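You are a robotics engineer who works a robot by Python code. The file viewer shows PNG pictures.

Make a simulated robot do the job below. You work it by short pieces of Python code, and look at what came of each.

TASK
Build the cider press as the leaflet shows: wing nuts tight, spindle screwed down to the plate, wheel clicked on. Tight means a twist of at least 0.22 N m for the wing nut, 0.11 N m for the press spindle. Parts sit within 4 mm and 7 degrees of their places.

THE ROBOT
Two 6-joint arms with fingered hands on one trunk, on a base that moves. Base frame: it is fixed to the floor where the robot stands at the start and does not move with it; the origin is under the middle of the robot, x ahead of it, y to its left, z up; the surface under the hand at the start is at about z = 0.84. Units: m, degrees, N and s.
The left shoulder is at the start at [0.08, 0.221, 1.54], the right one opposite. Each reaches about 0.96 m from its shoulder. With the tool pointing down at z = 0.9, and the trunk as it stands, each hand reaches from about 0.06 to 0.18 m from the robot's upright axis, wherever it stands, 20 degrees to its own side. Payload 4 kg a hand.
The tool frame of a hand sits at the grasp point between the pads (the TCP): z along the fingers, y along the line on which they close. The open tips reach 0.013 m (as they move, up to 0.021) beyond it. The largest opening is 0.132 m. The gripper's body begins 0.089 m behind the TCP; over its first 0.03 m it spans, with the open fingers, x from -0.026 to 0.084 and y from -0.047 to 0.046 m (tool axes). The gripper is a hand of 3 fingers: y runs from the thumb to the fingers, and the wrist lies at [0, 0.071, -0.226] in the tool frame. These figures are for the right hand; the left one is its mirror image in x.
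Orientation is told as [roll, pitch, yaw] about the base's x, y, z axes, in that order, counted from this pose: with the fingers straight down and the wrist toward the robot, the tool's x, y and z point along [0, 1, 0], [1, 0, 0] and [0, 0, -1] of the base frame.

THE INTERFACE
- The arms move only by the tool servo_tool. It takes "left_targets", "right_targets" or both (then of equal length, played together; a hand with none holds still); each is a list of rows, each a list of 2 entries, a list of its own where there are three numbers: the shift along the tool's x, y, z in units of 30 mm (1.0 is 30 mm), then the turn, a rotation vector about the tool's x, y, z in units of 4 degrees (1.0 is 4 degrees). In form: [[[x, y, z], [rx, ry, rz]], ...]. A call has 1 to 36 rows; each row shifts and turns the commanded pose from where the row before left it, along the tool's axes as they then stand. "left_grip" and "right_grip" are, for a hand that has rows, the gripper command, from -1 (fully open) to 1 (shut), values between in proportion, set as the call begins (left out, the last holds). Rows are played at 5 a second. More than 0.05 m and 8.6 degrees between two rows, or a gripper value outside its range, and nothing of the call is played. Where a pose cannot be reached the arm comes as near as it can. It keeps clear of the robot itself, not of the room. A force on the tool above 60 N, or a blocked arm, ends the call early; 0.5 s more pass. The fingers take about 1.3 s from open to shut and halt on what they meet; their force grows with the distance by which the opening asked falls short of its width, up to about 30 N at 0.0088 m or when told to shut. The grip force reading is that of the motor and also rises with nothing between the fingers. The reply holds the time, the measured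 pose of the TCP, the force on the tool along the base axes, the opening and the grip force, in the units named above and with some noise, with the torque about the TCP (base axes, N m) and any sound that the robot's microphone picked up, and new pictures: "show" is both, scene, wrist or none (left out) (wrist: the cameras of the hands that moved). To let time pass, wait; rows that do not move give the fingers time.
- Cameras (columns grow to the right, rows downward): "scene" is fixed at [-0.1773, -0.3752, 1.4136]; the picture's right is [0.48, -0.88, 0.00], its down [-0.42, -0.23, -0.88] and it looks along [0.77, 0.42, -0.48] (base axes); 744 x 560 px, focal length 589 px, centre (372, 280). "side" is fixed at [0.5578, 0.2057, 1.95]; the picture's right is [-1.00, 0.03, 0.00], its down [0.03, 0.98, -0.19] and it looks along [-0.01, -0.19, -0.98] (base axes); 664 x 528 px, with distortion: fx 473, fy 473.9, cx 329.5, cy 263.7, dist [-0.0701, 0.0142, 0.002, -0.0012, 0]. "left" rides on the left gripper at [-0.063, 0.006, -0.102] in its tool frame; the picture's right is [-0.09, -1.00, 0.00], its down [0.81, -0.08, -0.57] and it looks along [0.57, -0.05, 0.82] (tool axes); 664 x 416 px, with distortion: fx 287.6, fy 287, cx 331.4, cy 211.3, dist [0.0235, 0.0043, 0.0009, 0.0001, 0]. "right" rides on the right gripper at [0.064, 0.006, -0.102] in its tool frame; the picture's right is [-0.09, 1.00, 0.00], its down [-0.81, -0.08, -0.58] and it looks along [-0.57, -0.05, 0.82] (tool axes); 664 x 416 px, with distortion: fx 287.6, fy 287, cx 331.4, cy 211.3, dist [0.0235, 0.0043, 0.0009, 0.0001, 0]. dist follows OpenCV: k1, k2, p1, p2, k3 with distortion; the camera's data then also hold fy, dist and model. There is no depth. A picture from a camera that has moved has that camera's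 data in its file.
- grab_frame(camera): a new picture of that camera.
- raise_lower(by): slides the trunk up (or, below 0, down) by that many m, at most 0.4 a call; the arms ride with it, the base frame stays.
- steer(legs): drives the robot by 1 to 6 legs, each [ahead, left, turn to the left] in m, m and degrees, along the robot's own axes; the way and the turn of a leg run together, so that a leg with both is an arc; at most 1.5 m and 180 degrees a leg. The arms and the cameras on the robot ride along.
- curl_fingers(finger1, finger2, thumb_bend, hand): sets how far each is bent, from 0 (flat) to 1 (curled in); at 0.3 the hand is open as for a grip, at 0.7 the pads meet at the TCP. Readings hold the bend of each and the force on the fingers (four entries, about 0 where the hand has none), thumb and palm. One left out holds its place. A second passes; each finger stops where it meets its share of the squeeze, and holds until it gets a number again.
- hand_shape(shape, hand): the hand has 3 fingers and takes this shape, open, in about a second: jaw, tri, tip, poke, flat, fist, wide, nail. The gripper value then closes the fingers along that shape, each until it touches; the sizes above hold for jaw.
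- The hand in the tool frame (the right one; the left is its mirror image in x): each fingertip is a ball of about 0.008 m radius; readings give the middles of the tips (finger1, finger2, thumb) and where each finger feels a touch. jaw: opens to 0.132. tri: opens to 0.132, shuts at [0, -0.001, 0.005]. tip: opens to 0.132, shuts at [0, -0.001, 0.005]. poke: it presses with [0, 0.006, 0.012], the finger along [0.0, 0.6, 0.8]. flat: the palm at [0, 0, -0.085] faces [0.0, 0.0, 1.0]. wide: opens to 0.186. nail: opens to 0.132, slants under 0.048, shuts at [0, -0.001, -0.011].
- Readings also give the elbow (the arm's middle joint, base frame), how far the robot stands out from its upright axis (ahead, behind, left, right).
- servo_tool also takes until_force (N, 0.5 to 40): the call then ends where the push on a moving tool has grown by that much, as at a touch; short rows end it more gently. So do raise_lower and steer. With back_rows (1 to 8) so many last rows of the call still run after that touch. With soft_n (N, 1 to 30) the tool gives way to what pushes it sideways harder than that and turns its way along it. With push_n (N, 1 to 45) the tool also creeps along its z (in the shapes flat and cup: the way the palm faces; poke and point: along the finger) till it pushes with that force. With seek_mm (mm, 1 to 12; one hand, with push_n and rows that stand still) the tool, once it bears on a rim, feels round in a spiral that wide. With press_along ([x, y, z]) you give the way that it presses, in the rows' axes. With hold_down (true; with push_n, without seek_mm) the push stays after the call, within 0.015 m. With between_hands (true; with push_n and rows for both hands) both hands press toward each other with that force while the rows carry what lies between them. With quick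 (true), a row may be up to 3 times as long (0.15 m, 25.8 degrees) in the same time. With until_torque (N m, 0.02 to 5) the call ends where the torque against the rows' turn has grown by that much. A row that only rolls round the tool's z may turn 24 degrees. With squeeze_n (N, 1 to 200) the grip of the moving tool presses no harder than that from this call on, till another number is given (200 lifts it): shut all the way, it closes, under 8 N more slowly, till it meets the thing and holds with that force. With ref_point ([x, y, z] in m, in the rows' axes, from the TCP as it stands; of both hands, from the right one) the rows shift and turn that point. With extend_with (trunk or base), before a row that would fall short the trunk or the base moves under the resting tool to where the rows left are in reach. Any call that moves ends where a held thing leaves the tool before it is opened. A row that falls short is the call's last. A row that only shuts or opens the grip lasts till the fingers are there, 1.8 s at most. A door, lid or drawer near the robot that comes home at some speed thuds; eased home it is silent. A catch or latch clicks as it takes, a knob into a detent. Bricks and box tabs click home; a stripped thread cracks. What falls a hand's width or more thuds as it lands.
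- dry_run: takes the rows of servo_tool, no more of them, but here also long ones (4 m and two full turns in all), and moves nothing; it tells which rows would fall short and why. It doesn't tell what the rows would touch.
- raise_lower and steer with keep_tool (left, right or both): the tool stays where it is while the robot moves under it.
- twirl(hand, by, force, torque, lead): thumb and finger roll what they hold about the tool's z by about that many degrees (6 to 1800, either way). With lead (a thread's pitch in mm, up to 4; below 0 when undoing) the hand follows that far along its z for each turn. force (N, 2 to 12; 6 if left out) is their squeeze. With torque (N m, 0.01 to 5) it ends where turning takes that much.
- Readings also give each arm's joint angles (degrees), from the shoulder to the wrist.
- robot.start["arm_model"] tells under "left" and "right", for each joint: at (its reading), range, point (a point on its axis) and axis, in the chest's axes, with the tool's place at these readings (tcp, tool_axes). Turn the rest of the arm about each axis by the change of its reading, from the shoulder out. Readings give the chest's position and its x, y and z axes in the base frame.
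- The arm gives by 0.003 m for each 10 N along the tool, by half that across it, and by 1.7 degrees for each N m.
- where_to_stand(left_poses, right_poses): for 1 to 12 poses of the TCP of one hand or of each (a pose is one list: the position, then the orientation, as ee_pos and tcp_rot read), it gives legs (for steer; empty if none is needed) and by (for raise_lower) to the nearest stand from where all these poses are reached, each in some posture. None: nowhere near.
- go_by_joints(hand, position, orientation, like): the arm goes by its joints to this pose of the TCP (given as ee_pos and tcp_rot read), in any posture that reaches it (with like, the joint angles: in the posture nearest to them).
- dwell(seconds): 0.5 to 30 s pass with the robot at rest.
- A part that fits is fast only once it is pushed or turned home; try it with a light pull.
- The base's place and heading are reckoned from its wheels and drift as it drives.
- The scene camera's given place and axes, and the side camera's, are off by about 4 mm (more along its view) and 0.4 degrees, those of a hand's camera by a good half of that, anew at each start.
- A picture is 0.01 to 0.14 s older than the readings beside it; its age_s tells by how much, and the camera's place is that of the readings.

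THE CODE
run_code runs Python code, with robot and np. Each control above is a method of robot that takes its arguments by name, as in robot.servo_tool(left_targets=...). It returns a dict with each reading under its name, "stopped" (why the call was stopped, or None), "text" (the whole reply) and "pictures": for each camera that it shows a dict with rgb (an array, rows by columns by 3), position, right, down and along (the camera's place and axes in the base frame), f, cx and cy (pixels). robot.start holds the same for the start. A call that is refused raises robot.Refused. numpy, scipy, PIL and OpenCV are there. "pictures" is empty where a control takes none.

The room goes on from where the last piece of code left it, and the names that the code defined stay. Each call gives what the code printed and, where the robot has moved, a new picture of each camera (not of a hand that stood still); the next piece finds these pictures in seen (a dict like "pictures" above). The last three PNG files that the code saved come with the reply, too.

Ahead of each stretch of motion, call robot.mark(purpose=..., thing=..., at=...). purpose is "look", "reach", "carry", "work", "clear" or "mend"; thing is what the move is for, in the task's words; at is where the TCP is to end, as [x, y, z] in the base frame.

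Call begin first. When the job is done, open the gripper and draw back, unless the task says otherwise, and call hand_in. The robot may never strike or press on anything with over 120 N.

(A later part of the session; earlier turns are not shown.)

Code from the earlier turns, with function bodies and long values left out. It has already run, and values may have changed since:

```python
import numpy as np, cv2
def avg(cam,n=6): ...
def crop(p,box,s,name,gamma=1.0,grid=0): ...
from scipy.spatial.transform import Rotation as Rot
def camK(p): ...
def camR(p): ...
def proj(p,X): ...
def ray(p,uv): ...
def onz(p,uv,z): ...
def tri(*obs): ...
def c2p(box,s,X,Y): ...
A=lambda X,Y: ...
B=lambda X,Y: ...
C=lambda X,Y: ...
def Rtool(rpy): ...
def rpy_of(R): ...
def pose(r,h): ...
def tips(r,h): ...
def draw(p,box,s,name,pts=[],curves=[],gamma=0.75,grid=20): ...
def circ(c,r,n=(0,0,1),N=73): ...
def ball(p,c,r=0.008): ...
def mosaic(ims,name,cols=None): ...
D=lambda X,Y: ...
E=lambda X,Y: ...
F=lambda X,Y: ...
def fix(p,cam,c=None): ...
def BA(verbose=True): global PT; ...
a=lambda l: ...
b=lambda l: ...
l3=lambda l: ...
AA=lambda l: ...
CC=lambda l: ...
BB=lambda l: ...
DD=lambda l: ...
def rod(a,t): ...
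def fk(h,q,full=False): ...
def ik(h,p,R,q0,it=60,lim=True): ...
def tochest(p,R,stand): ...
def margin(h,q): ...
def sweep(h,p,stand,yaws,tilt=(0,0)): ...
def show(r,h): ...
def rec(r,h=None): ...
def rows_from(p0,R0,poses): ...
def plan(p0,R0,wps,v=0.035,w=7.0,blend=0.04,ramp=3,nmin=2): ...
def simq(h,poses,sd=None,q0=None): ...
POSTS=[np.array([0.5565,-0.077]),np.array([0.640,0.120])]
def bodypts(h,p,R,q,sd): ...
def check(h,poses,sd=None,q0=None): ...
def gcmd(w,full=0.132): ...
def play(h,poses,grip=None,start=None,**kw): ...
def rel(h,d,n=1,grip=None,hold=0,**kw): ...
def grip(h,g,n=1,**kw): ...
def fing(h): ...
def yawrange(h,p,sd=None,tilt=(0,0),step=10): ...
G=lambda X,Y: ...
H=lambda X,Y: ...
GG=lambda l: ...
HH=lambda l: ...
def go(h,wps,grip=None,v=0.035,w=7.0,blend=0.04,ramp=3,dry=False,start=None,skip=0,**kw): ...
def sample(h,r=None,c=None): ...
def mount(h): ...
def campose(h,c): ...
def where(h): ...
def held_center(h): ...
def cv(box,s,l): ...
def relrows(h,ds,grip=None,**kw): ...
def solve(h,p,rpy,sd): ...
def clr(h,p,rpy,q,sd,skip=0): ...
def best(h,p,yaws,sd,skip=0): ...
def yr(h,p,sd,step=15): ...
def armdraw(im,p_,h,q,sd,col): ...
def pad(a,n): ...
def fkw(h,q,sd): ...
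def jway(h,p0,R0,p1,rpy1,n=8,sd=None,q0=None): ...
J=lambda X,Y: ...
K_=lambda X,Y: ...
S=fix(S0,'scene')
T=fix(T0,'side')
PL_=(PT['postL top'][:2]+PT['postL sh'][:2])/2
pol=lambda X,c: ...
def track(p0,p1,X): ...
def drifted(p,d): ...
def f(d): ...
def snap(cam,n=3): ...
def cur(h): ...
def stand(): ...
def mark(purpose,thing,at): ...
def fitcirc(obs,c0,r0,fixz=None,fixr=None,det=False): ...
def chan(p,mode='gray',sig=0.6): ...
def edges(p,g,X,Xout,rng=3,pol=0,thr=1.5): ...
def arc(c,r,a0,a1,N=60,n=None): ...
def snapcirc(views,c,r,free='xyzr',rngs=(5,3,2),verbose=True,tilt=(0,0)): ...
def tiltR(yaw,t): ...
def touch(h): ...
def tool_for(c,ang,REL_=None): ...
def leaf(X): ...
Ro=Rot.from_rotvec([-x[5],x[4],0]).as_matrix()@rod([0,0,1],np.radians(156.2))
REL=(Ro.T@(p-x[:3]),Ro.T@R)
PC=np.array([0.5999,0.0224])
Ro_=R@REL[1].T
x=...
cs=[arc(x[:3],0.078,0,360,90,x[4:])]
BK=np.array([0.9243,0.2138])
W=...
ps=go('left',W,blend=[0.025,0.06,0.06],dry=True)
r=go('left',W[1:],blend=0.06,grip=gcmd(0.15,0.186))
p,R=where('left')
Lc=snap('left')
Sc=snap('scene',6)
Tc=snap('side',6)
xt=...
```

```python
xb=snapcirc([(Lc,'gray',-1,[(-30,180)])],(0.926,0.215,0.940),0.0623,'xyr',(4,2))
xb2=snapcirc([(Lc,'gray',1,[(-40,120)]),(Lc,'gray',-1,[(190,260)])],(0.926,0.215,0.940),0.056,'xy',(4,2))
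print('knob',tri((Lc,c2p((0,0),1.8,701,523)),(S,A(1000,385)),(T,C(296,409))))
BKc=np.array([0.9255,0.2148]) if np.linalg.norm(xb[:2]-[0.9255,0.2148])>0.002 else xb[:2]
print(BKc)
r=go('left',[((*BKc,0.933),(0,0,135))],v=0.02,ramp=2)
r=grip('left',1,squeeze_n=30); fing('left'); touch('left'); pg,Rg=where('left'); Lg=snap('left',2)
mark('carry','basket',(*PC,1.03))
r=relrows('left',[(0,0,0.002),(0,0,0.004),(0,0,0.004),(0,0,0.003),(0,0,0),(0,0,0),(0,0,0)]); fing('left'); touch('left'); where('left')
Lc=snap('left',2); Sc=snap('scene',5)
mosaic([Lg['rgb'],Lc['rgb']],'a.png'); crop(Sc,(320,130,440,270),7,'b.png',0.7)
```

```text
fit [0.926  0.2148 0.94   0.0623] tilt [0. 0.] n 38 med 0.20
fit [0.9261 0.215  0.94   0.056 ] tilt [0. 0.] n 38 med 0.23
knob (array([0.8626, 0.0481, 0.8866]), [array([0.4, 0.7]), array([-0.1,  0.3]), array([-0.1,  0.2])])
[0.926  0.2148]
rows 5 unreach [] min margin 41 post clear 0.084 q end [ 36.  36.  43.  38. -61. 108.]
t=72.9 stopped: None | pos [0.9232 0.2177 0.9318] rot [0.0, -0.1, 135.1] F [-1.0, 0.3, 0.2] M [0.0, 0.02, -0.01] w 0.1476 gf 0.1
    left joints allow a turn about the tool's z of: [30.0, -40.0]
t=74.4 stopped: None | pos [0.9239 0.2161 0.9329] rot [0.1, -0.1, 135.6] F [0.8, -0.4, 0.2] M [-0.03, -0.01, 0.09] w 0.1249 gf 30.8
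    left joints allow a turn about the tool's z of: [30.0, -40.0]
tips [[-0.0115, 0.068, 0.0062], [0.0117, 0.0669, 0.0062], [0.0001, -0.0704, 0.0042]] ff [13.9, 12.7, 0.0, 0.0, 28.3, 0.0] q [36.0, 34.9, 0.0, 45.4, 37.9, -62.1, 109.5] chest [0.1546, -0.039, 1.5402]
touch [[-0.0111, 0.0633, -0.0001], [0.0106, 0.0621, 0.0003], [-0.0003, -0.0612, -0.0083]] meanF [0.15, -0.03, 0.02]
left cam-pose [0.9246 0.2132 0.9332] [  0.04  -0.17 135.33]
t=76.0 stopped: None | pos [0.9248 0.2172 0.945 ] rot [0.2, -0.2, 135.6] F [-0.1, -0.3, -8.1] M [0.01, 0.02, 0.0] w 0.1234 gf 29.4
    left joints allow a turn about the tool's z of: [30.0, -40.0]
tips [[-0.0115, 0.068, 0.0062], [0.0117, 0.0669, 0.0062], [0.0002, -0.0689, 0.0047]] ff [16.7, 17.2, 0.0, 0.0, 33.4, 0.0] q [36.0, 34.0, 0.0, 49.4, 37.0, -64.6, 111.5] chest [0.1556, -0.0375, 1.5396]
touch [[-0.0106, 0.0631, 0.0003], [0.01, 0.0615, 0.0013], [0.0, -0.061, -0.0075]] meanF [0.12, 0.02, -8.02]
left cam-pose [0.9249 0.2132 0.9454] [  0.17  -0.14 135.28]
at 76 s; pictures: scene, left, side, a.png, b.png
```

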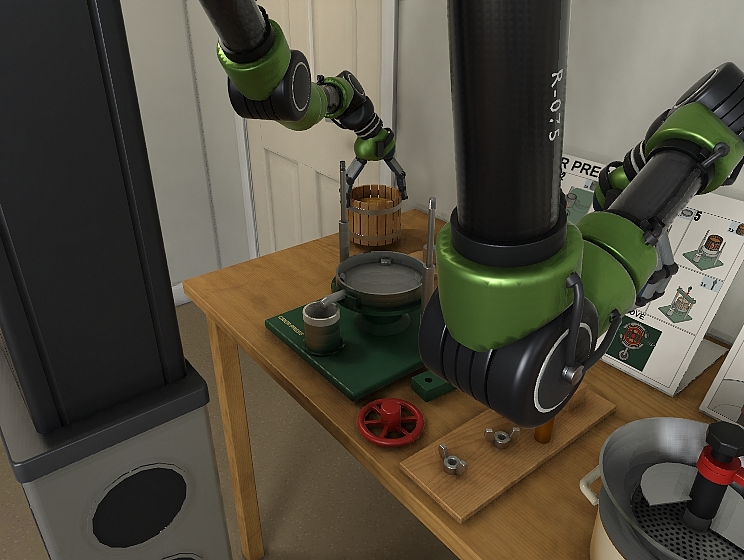

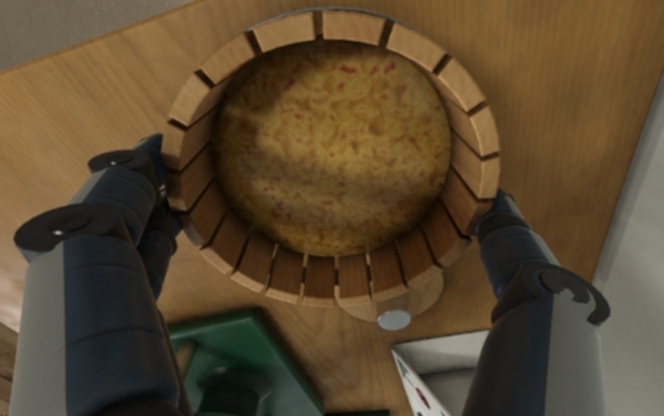

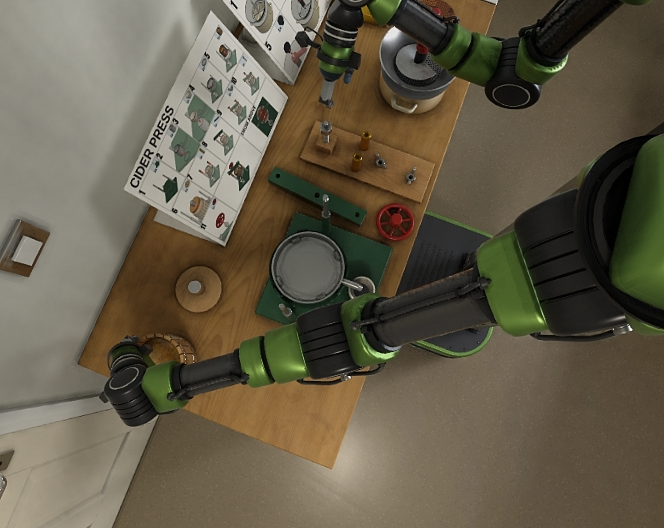

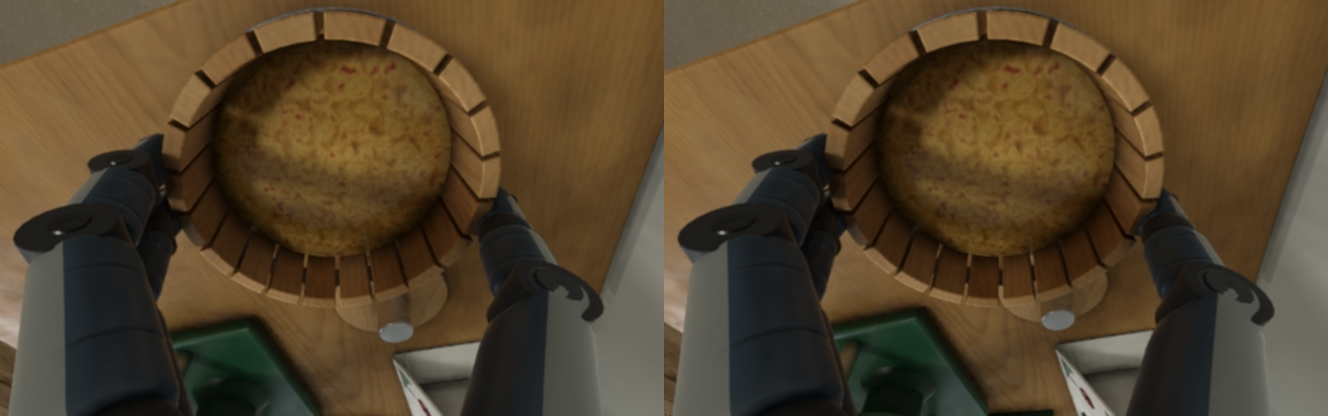

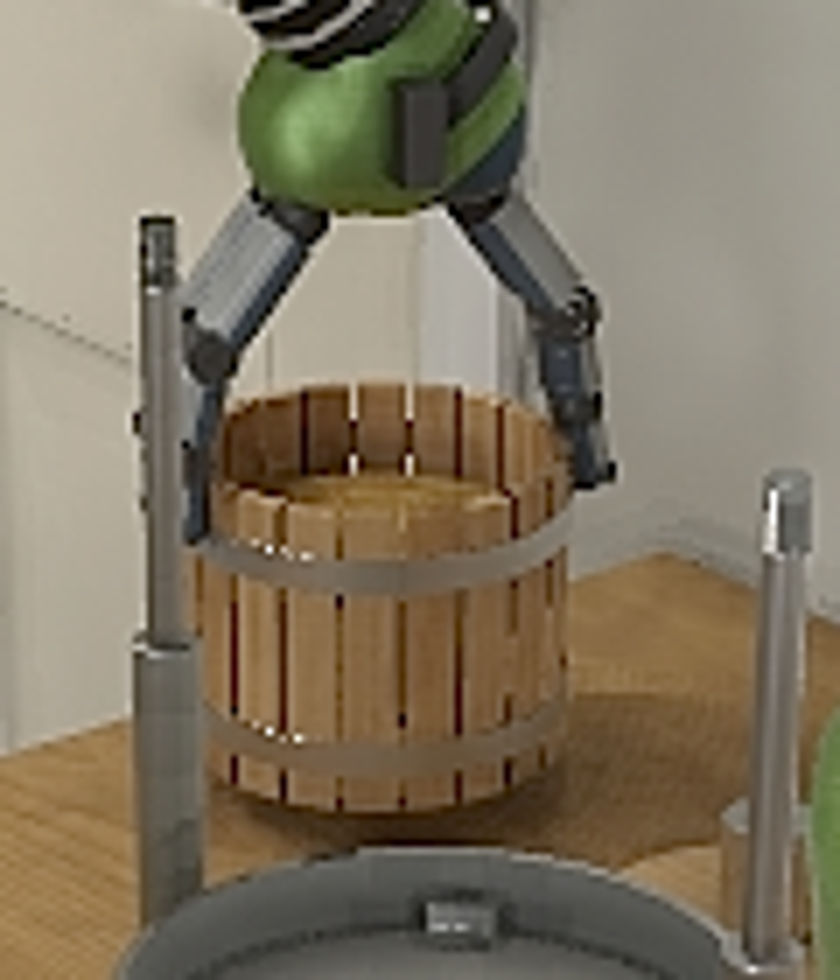

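```python
TC=np.array([0.6004,0.0230])
W=[((0.905,0.195,1.01),(0,0,135)),((0.81,0.08,1.055),(0,0,130)),((0.71,-0.018,1.068),(0,0,123)),((*TC,1.066),(0,0,120)),((*TC,1.046),(0,0,120))]
ps=go('left',W,v=0.026,blend=[0.04,0.05,0.05,0.01],dry=True)
print(min(min(np.linalg.norm(p_[:2]-P_)-0.073 for P_ in POSTS) for p_,R_ in ps), min(min(np.linalg.norm((p_+R_@[0,s_,0])[:2]-P_)-0.03 for P_ in POSTS for s_ in (-0.072,0.072)) for p_,R_ in ps), min(leaf(p_+[0.06,-0.025,-0.09]) for p_,R_ in ps))
r=play('left',ps); fing('left'); touch('left'); p,R=where('left')
Lc=snap('left'); Sc=snap('scene',6); Tc=snap('side',6)
top=p+[0,0,0.007]; cs=[circ(top,0.0623),circ(top-[0,0,0.098],0.0623)]
draw(Sc,(320,170,450,320),7,'a.png',[],cs,0.6); draw(Tc,(255,215,385,335),8,'b.png',[],cs,0.6); draw(Lc,(0,0,664,416),1.8,'c.png',[],cs+[circ((*TC,0.9568),0.078)],0.6);
```

```text
rows 22 unreach [] min margin 15 post clear 0.041 q end [ 11. -17. 130.  29. -85. 136.]
0.03262038956609792 0.03231433156840882 0.09103205137163894
t=81.6 stopped: None | pos [0.5985 0.0268 1.0423] rot [-0.4, -0.1, 120.1] F [-0.1, 0.1, -8.4] M [-0.03, 0.03, 0.0] w 0.1234 gf 30.5
    left joints allow a turn about the tool's z of: [40.0, -30.0]
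tips [[-0.0115, 0.068, 0.0062], [0.0114, 0.0661, 0.0062], [0.0003, -0.0699, 0.0048]] ff [17.9, 15.9, 0.0, 0.1, 33.0, 0.1] q [12.3, -17.2, 0.0, 130.3, 29.3, -85.0, 135.1] chest [0.153, -0.0392, 1.5402]
touch [[-0.0111, 0.0621, 0.0006], [0.0096, 0.0615, 0.0032], [0.0, -0.062, -0.0082]] meanF None
left cam-pose [0.601  0.0248 1.0436] [ -0.35  -0.04 119.76]
at 82 s; pictures: scene, left, side, a.png, b.png, c.png
```

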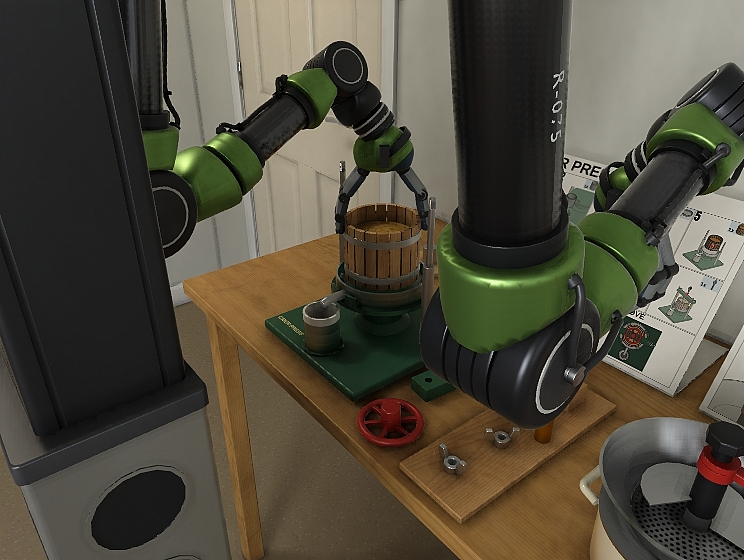

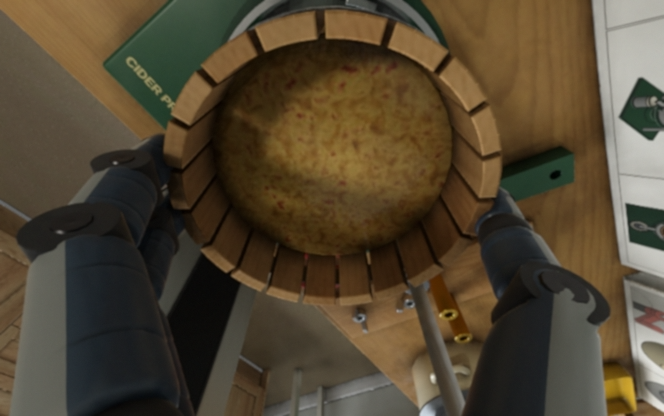

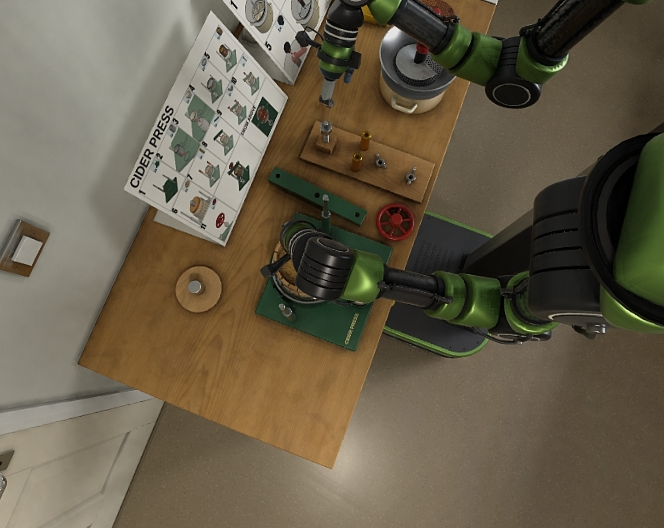

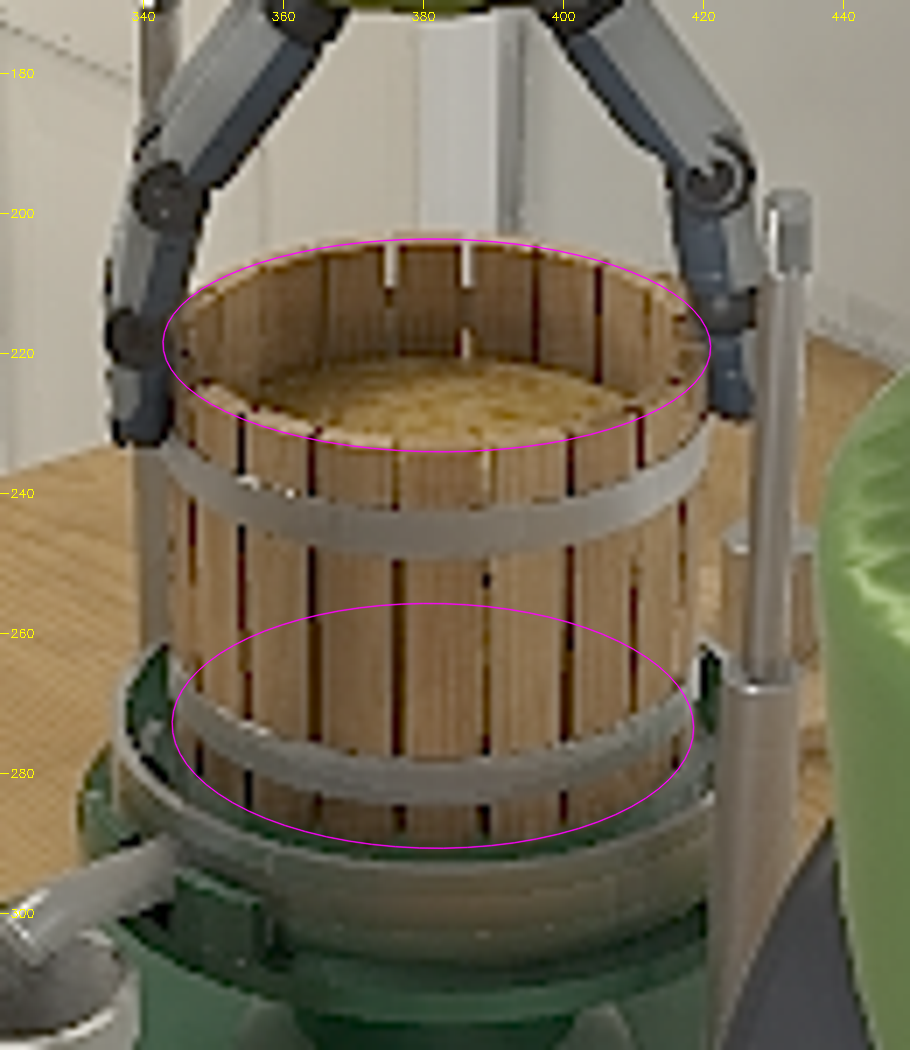

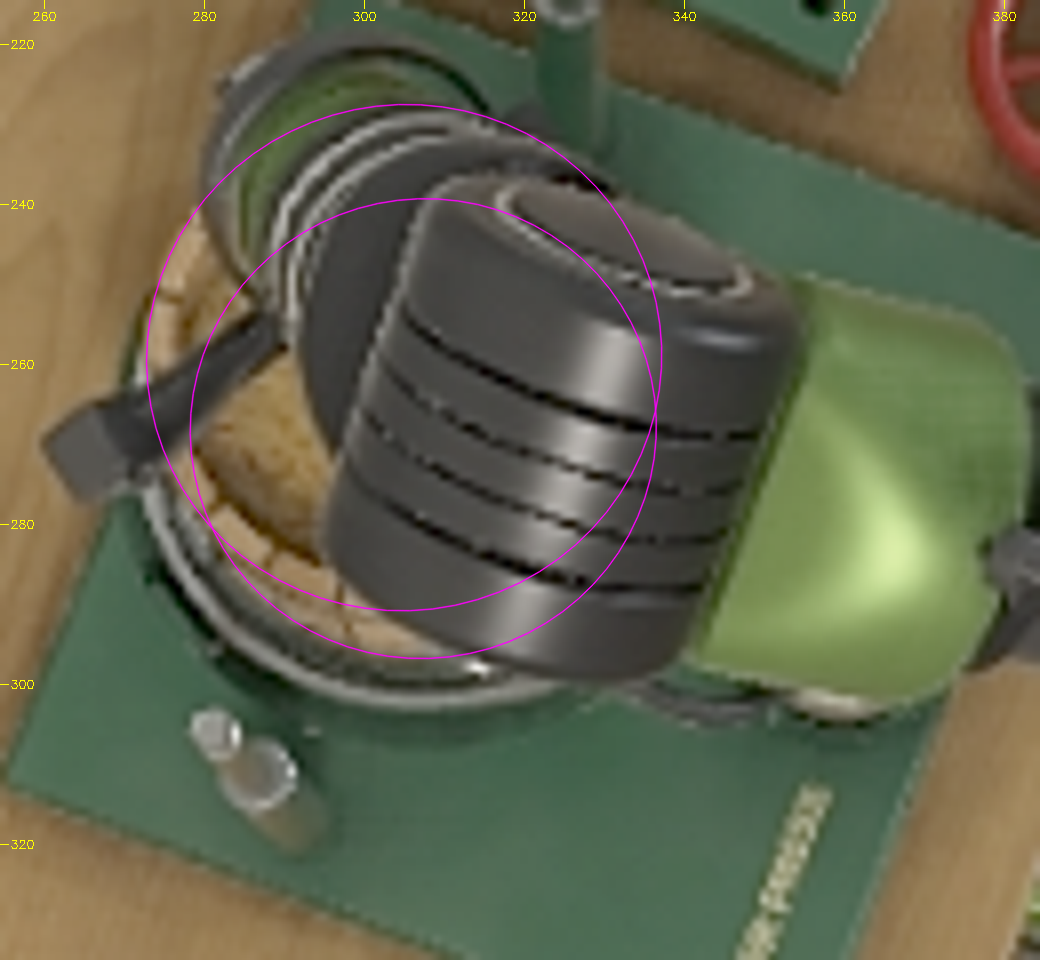

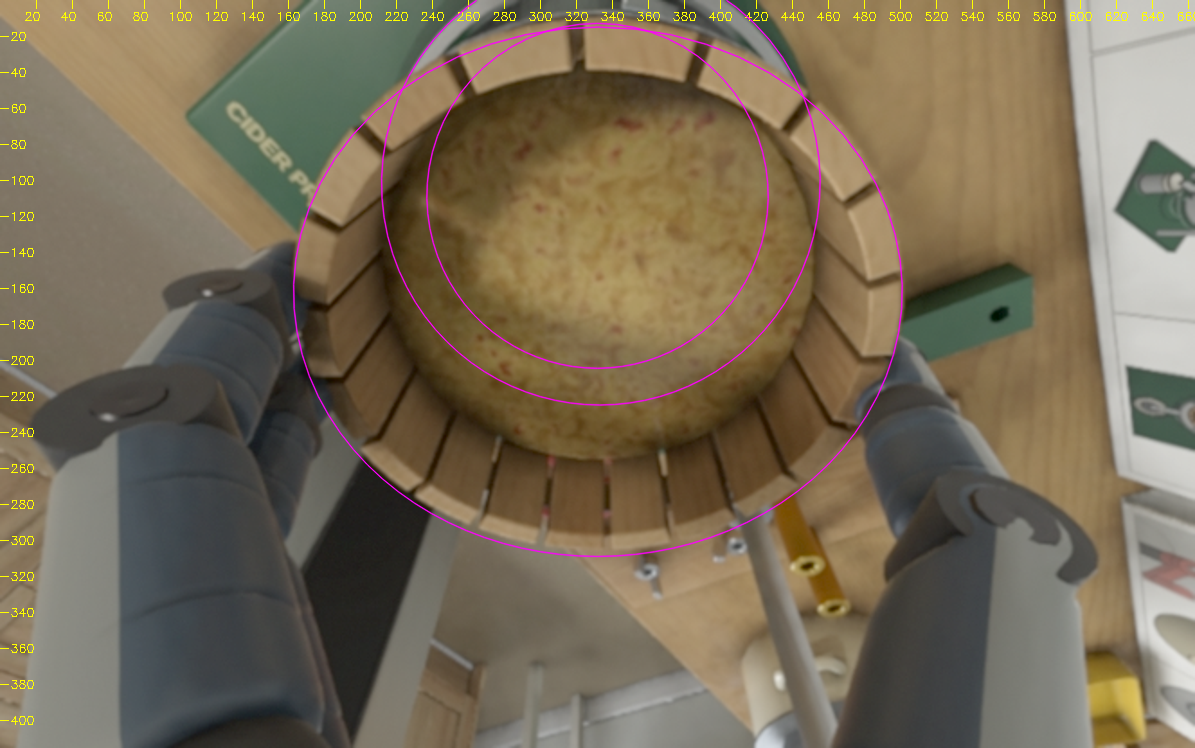

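```python
x1=snapcirc([(Lc,'gray',1,[(-30,90)]),(Lc,'rb',-1,[(170,260)])],top+[0.001,0,0],0.0565,'xy',(5,3,2)) if False else None
x1=snapcirc([(Lc,'rb',-1,[(-50,100),(160,270)])],top+[0.001,0.0005,0],0.0623,'xyz',(4,2))
x2=snapcirc([(Sc,'rb',-1,[(-20,80)]),(Tc,'gray',1,[(-15,10),(35,75)])],top,0.0595,'xy',(3,2)) if False else None
x2=snapcirc([(Sc,'rb',-1,[(-20,80)])],x1[:3],0.0623,'y',(3,2))
x3=snapcirc([(Sc,'rb',-1,[(160,250)])],x1[:3]-[0,0,0.0975],0.0623,'yz',(3,2))
d=np.array([0.6003,0.0228])-x1[:2]; print(d)
d=np.clip(d,-0.003,0.003)
r=relrows('left',[(d[0],d[1],-0.002)]+[(0,0,-0.004)]*3+[(0,0,-0.003)]*4,until_force=7); fing('left'); touch('left'); p,R=where('left')
Sc=snap('scene',6); top=p+[0,0,0.007]; draw(Sc,(320,170,450,320),7,'a.png',[],[circ((*TC,top[2]),0.0623)],0.6);
```

```text
fit [0.6019 0.0255 1.0494 0.0623] tilt [0. 0.] n 55 med 0.24
fit [0.6019 0.0318 1.0494 0.0623] tilt [0. 0.] n 22 med 0.89
fit [0.6019 0.0257 0.9522 0.0623] tilt [0. 0.] n 21 med 0.04
[-0.0016 -0.0027]
t=83.6 stopped: stopped in row 8 (left hand): the force on the tool changed by as much as was asked; the commanded pose now lies on the row's line, as far along as the tool got | pos [0.5986 0.024  1.0268] rot [-0.2, -0.3, 119.9] F [0.0, 0.0, -5.1] M [0.13, 0.13, 0.04] w 0.1234 gf 30.2
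    left joints allow a turn about the tool's z of: [50.0, -30.0] / stopped in row 8 (left hand): the force on the tool changed by as much as was asked; the commanded pose now lies on the row's line, as far along as the tool got
tips [[-0.0114, 0.0667, 0.0059], [0.0114, 0.0661, 0.0062], [0.0003, -0.0699, 0.0048]] ff [17.7, 15.6, 0.0, 0.0, 32.9, 0.0] q [11.5, -18.0, 0.0, 128.1, 28.9, -82.2, 134.3] chest [0.153, -0.0393, 1.5401]
touch [[-0.0112, 0.0618, 0.001], [0.0101, 0.0617, 0.0034], [0.0007, -0.0617, -0.0083]] meanF None
left cam-pose [0.5982 0.022  1.0273] [ -0.41  -0.31 119.71]
at 84 s; pictures: scene, left, side, a.png
```

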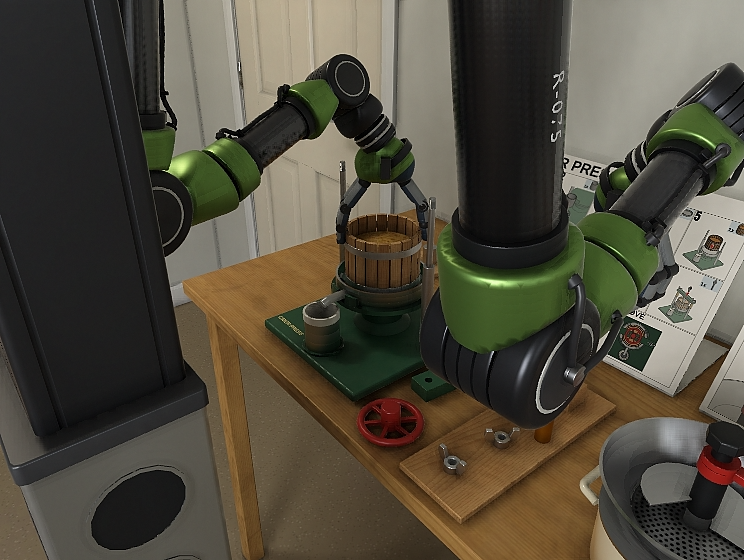

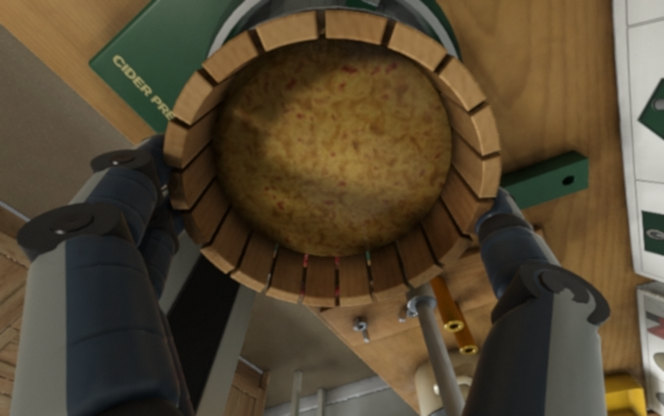

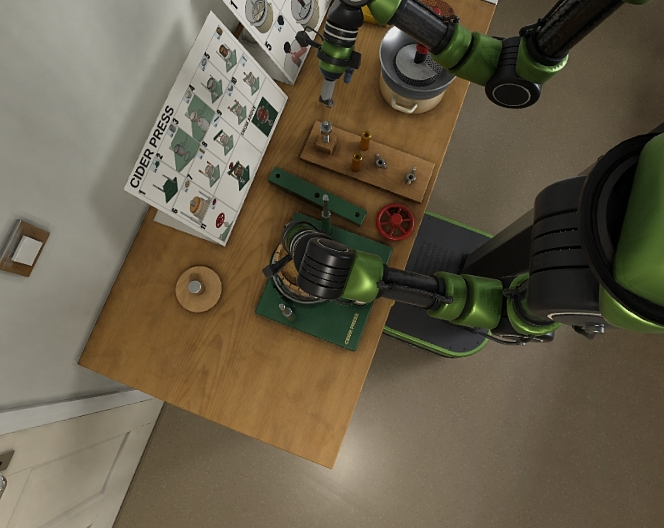

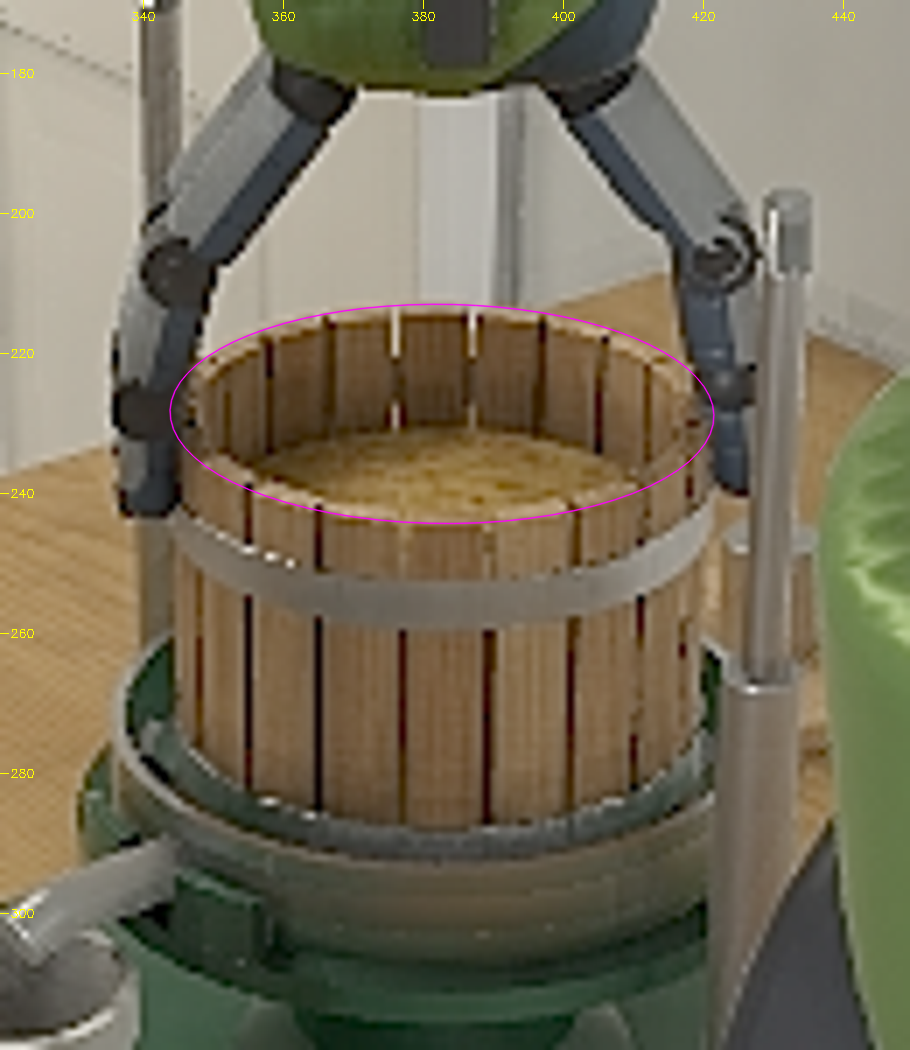

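```python
PK=np.array([0.8630,0.0481])
for yaw in (70,80,90,100,110,120):
    q,ok=solve('left',(*PK,0.876),(0,0,yaw),stand()); print(yaw,ok,q.round(0),round(clr('left',(*PK,0.876),(0,0,yaw),q,stand()),3))
mark('clear','basket',(*TC,1.07))
r=grip('left',gcmd(0.146,0.186)); fing('left'); p,R=where('left')
r=go('left',[((p[0],p[1],1.068),(0,0,120))],v=0.025,ramp=1.5)
Lc=snap('left'); Sc=snap('scene',6); L_b=Lc
xb=snapcirc([(Lc,'rb',-1,[(-60,120),(160,270)])],(*TC,1.033),0.0623,'xyz',(4,2))
xi=snapcirc([(Lc,'gray',1,[(-30,90)])],xb[:3],0.0562,'r',(3,2))
xt=snapcirc([(Lc,'blue',-1,[(-30,90)])],(*TC,0.9568),0.078,'xy',(3,2))
draw(Lc,(0,0,664,416),1.8,'c.png',[PT['postR top']],[circ(xb[:3],0.0623),circ(xi[:3],xi[3]),circ(xt[:3],0.078)],0.6);
```

```text
70 False [ 21.  50.   4.  39. -74.  54.] 0.088
80 True [ 21.  41.  24.  41. -76.  67.] 0.05
90 True [ 21.  35.  34.  42. -73.  78.] 0.027
100 True [ 21.  31.  41.  42. -69.  87.] 0.013
110 True [ 21.  28.  46.  41. -64.  97.] -0.002
120 True [ 20.  26.  51.  39. -59. 107.] -0.013
t=84.8 stopped: None | pos [0.5982 0.024  1.0266] rot [-0.4, 0.1, 120.0] F [-0.2, -0.4, -0.6] M [-0.01, 0.02, 0.02] w 0.1474 gf 0.1
    left joints allow a turn about the tool's z of: [50.0, -30.0]
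tips [[-0.0125, 0.0802, -0.0003], [0.012, 0.0805, 0.0017], [-0.0003, -0.082, 0.0]] ff [0.1, 0.0, 0.0, 0.0, 0.0, 0.1] q [11.7, -18.2, 0.0, 128.1, 29.2, -81.8, 134.0] chest [0.1533, -0.0394, 1.5396]
left cam-pose [0.5975 0.022  1.0276] [ -0.36   0.11 119.72]
rows 3 unreach [] min margin 14 post clear 0.037 q end [ 12. -15. 133.  29. -89. 138.]
t=85.9 stopped: None | pos [0.5958 0.0236 1.068 ] rot [0.1, 0.0, 120.6] F [0.9, 0.0, -0.2] M [0.04, -0.01, -0.01] w 0.1467 gf 0.0
    left joints allow a turn about the tool's z of: [40.0, -30.0]
fit [0.5983 0.0219 1.0332 0.0623] tilt [0. 0.] n 61 med 0.24
fit [0.5983 0.0219 1.0332 0.0559] tilt [0. 0.] n 29 med 0.23
fit [0.5982 0.022  0.9568 0.078 ] tilt [0. 0.] n 13 med 0.02
at 86 s; pictures: scene, left, side, c.png
```

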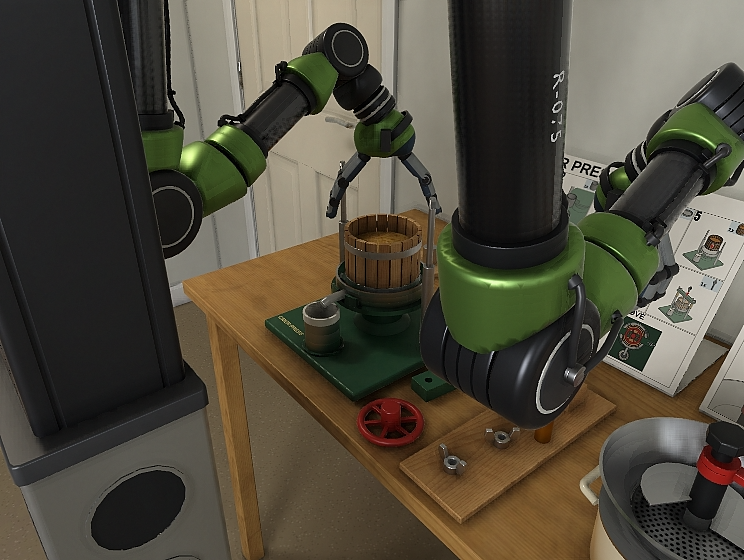

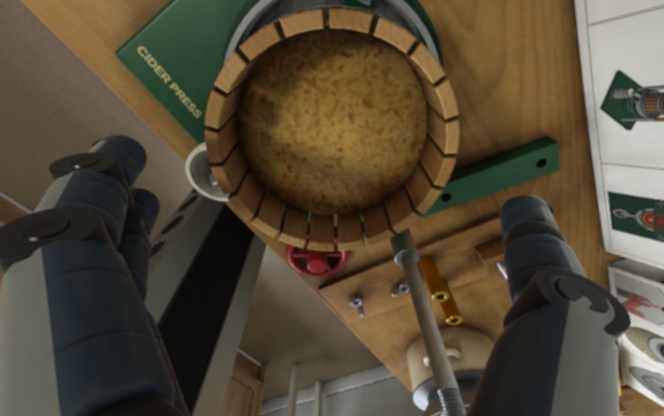

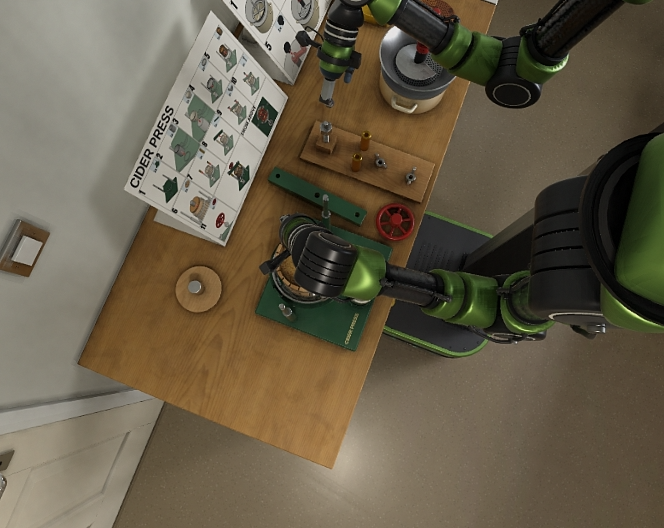

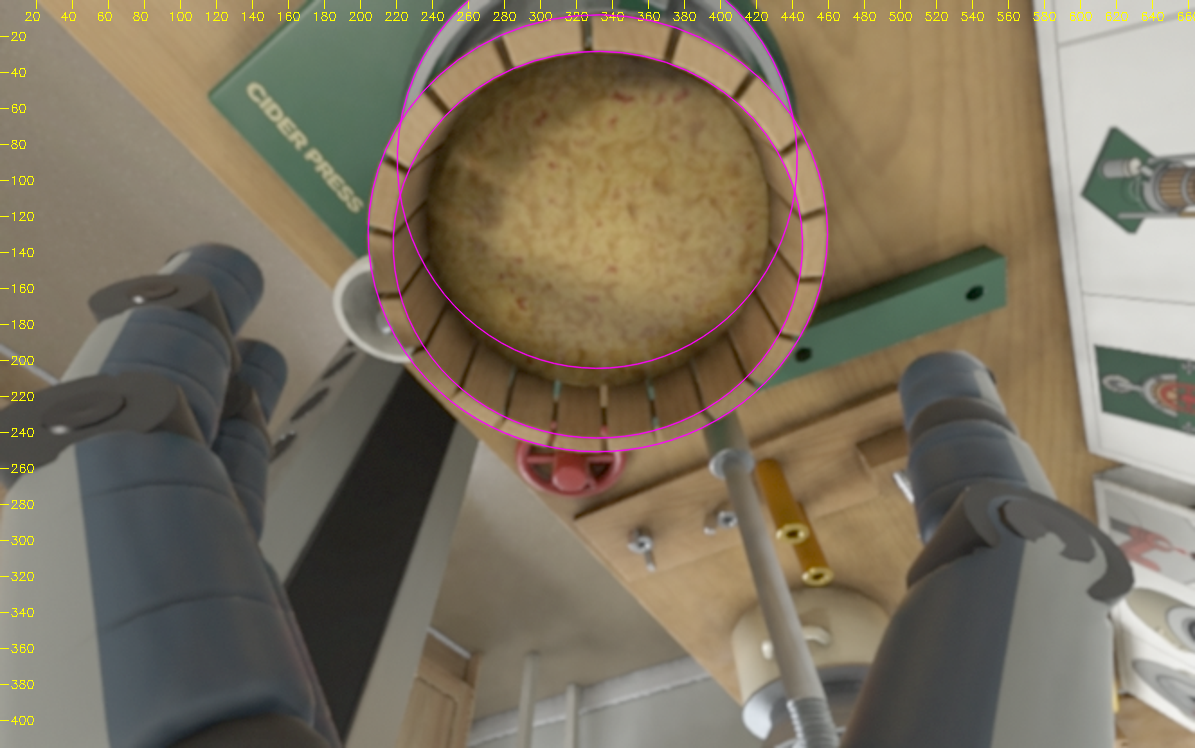

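```python
BC=xb[:2].copy()
mark('reach','plate',(*PK,0.876))
W=[((0.70,-0.015,1.075),(0,0,108)),((0.835,0.04,1.0),(0,0,88)),((*PK,0.925),(0,0,84))]
r=go('left',W,blend=0.06,grip=gcmd(0.058,0.186)); fing('left'); p,R=where('left')
Lc=snap('left')
xk=snapcirc([(Lc,'br',-1,[(0,360)])],(*PK,0.887),0.014,'xyr',(6,3,2))
xp=snapcirc([(Lc,'gray',-1,[(-100,100)])],(*PK,0.852),0.055,'xyr',(5,3,2))
draw(Lc,(132,0,532,300),3,'c.png',[],[circ(xk[:3],xk[3]),circ(xp[:3],xp[3])],0.7);
```

```text
rows 13 unreach [] min margin 15 post clear 0.031 q end [ 21.  32.  49.  40. -86.  81.]
t=88.9 stopped: None | pos [0.8633 0.0534 0.9252] rot [0.3, 0.3, 84.4] F [-0.2, -0.6, 0.2] M [-0.04, 0.0, -0.02] w 0.0572 gf 0.1
    left joints allow a turn about the tool's z of: [40.0, -80.0]
tips [[-0.0122, 0.0367, 0.0044], [0.0121, 0.0367, 0.0048], [-0.0005, -0.0381, 0.0038]] ff [0.1, 0.0, 0.1, 0.0, 0.0, 0.1] q [21.8, 30.9, 0.0, 50.9, 40.2, -86.8, 81.1] chest [0.1531, -0.0404, 1.5408]
left cam-pose [0.864  0.0493 0.9243] [ 0.17  0.32 84.09]
fit [0.8632 0.0471 0.887  0.0146] tilt [0. 0.] n 90 med 0.22
fit [0.863  0.0471 0.852  0.0538] tilt [0. 0.] n 48 med 0.23
at 89 s; pictures: scene, left, side, c.png
```

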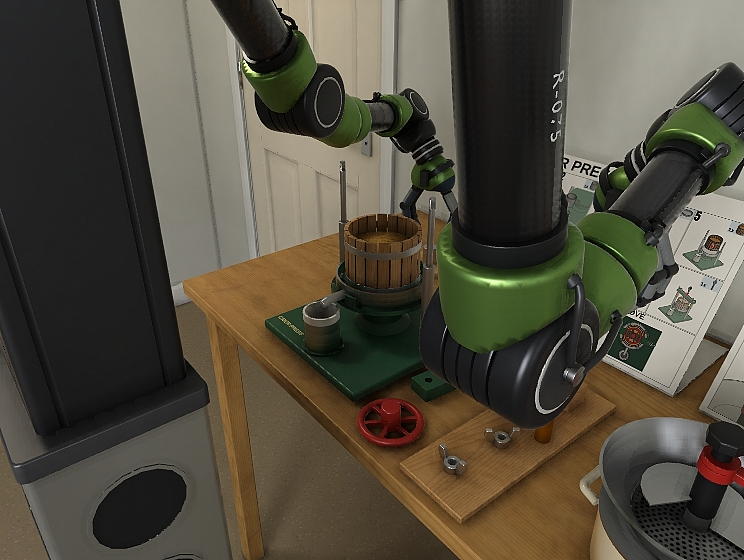

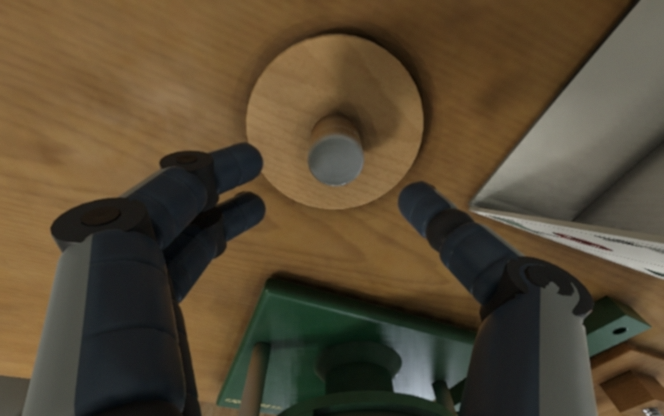

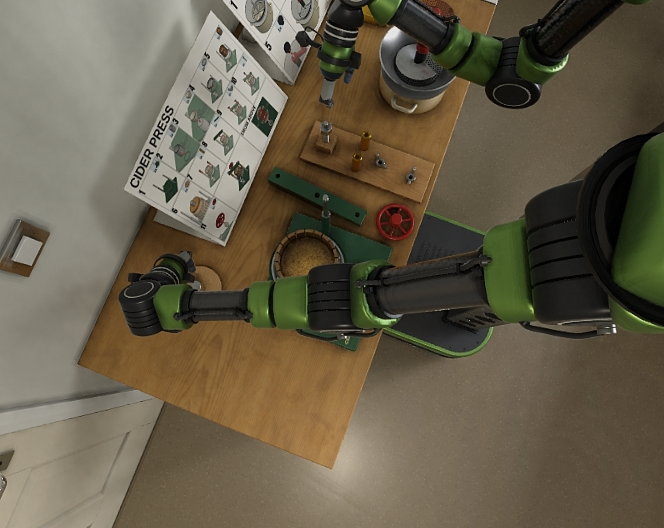

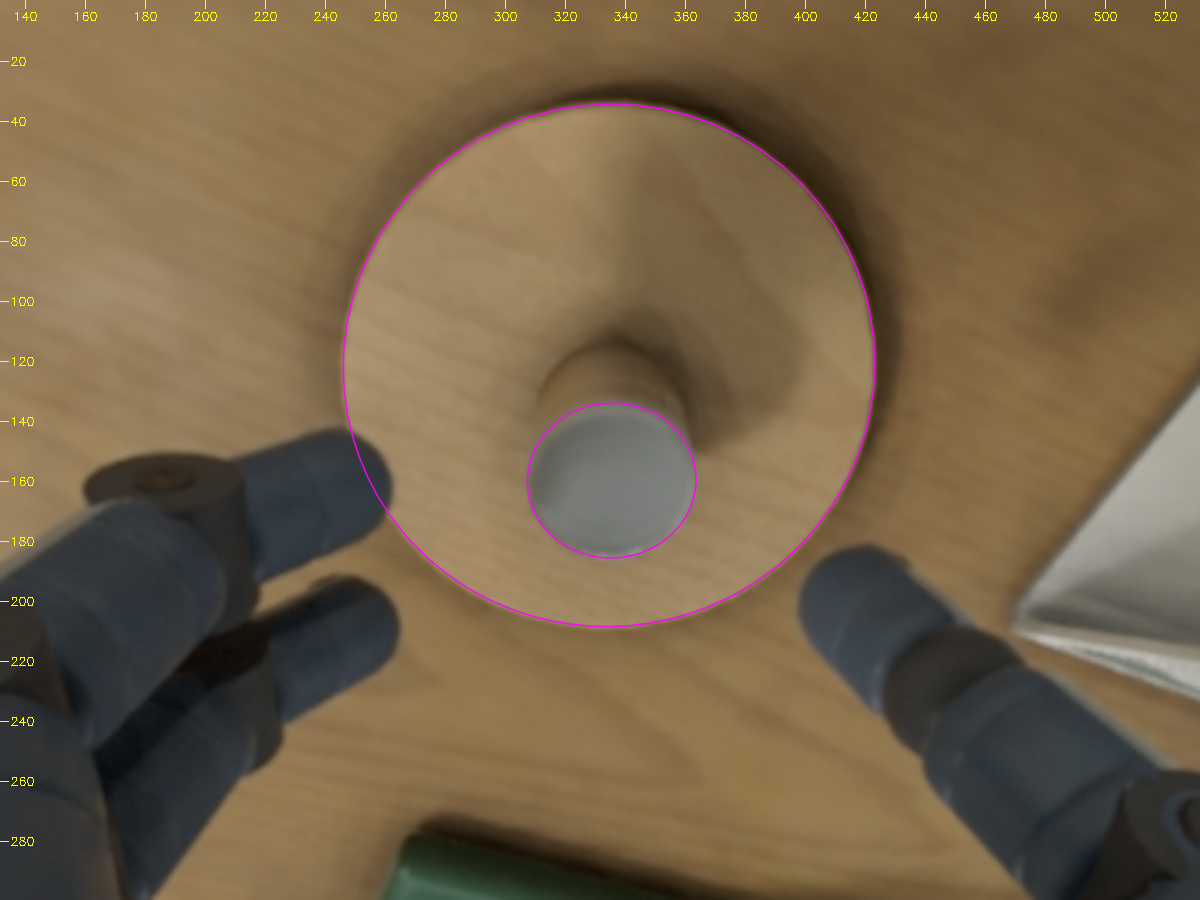

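```python
Rp=Rtool((0,0,84)); tgt=np.array([0.8631,0.0471,0.876])-Rp@[0,0.0015,0]
r=go('left',[(tgt,Rp)],v=0.02,ramp=2)
r=grip('left',1,squeeze_n=24); fing('left'); touch('left'); pg,Rg=where('left'); print(held_center('left'))
Lg=snap('left'); xg=snapcirc([(Lg,'gray',-1,[(-80,70)])],(0.8631,0.0471,0.852),0.0538,'xy',(5,3,2)); off=Rg.T@(xg[:3]-pg); print(off)
Rq=Rtool((0,0,118)); tgt=np.r_[BC,1.052]-Rq@off
mark('carry','press plate',tgt-[0,0,0.04])
W=[((0.858,0.046,0.96),(0,0,86)),((0.77,-0.0,1.075),(0,0,100)),((0.68,-0.012,1.092),(0,0,112)),(tgt+[0,0,0.012],Rq),(tgt,Rq)]
r=go('left',W,v=0.03,blend=[0.04,0.05,0.04,0.008]); fing('left'); p,R=where('left')
Lc=snap('left'); Sc=snap('scene',6); c=p+R@off; print(c)
draw(Lc,(132,0,532,300),3,'c.png',[],[circ(c,0.0538),circ((*BC,1.0332),0.0559),circ((*BC,1.0332),0.0623)],0.7);
draw(Sc,(330,170,440,270),9,'a.png',[],[circ(c,0.0538),circ((*BC,1.0332),0.0559)],0.6);
```

```text
rows 5 unreach [] min margin 26 post clear 0.033 q end [ 21.  38.  28.  41. -75.  72.]
t=90.2 stopped: None | pos [0.8619 0.0489 0.876 ] rot [-0.2, -0.1, 84.4] F [-0.6, 0.4, 0.1] M [-0.02, -0.01, 0.01] w 0.0572 gf 0.1
    left joints allow a turn about the tool's z of: [10.0, -80.0]
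t=93.3 stopped: None | pos [0.8617 0.0492 0.8763] rot [0.1, -0.3, 84.0] F [0.4, 0.2, -0.4] M [-0.04, -0.03, -0.01] w 0.0229 gf 24.6
    left joints allow a turn about the tool's z of: [10.0, -80.0]
tips [[-0.0111, 0.0184, 0.0052], [0.0121, 0.0198, 0.0053], [-0.0004, -0.0174, 0.003]] ff [12.0, 11.3, 0.0, 0.0, 22.4, 0.1] q [21.1, 35.7, 0.0, 34.0, 40.8, -77.2, 73.4] chest [0.1534, -0.0403, 1.5408]
touch [[-0.0082, 0.015, 0.0055], [0.0078, 0.0161, 0.005], [-0.0004, -0.0121, 0.0026]] meanF [-0.26, 0.05, -0.12]
left cam-pose [0.8618 0.0436 0.8765] [ 0.04 -0.26 83.7 ]
(array([0.0015, 0.0027]), np.float64(0.02015343675363729))
fit [0.8614 0.0457 0.852  0.0538] tilt [0. 0.] n 36 med 0.48
[0.0007 0.0019 0.0246]
rows 17 unreach [] min margin 13 post clear 0.029 q end [ 12. -14. 133.  30. -91. 137.]
t=98.2 stopped: None | pos [0.5994 0.024  1.0755] rot [-0.2, -0.1, 118.5] F [0.6, -0.5, -2.9] M [-0.01, 0.01, -0.03] w 0.0225 gf 24.3
    left joints allow a turn about the tool's z of: [40.0, -30.0]
tips [[-0.0111, 0.0184, 0.0052], [0.0121, 0.0198, 0.0053], [-0.0004, -0.0174, 0.003]] ff [12.3, 11.6, 0.0, 0.1, 22.2, 0.1] q [12.0, -14.7, 0.0, 133.8, 29.7, -90.9, 137.2] chest [0.153, -0.0395, 1.5406]
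left cam-pose [0.6    0.0224 1.0753] [ -0.21  -0.17 118.27]
[0.5985 0.0239 1.0507]
at 98 s; pictures: scene, left, side, c.png, a.png
```

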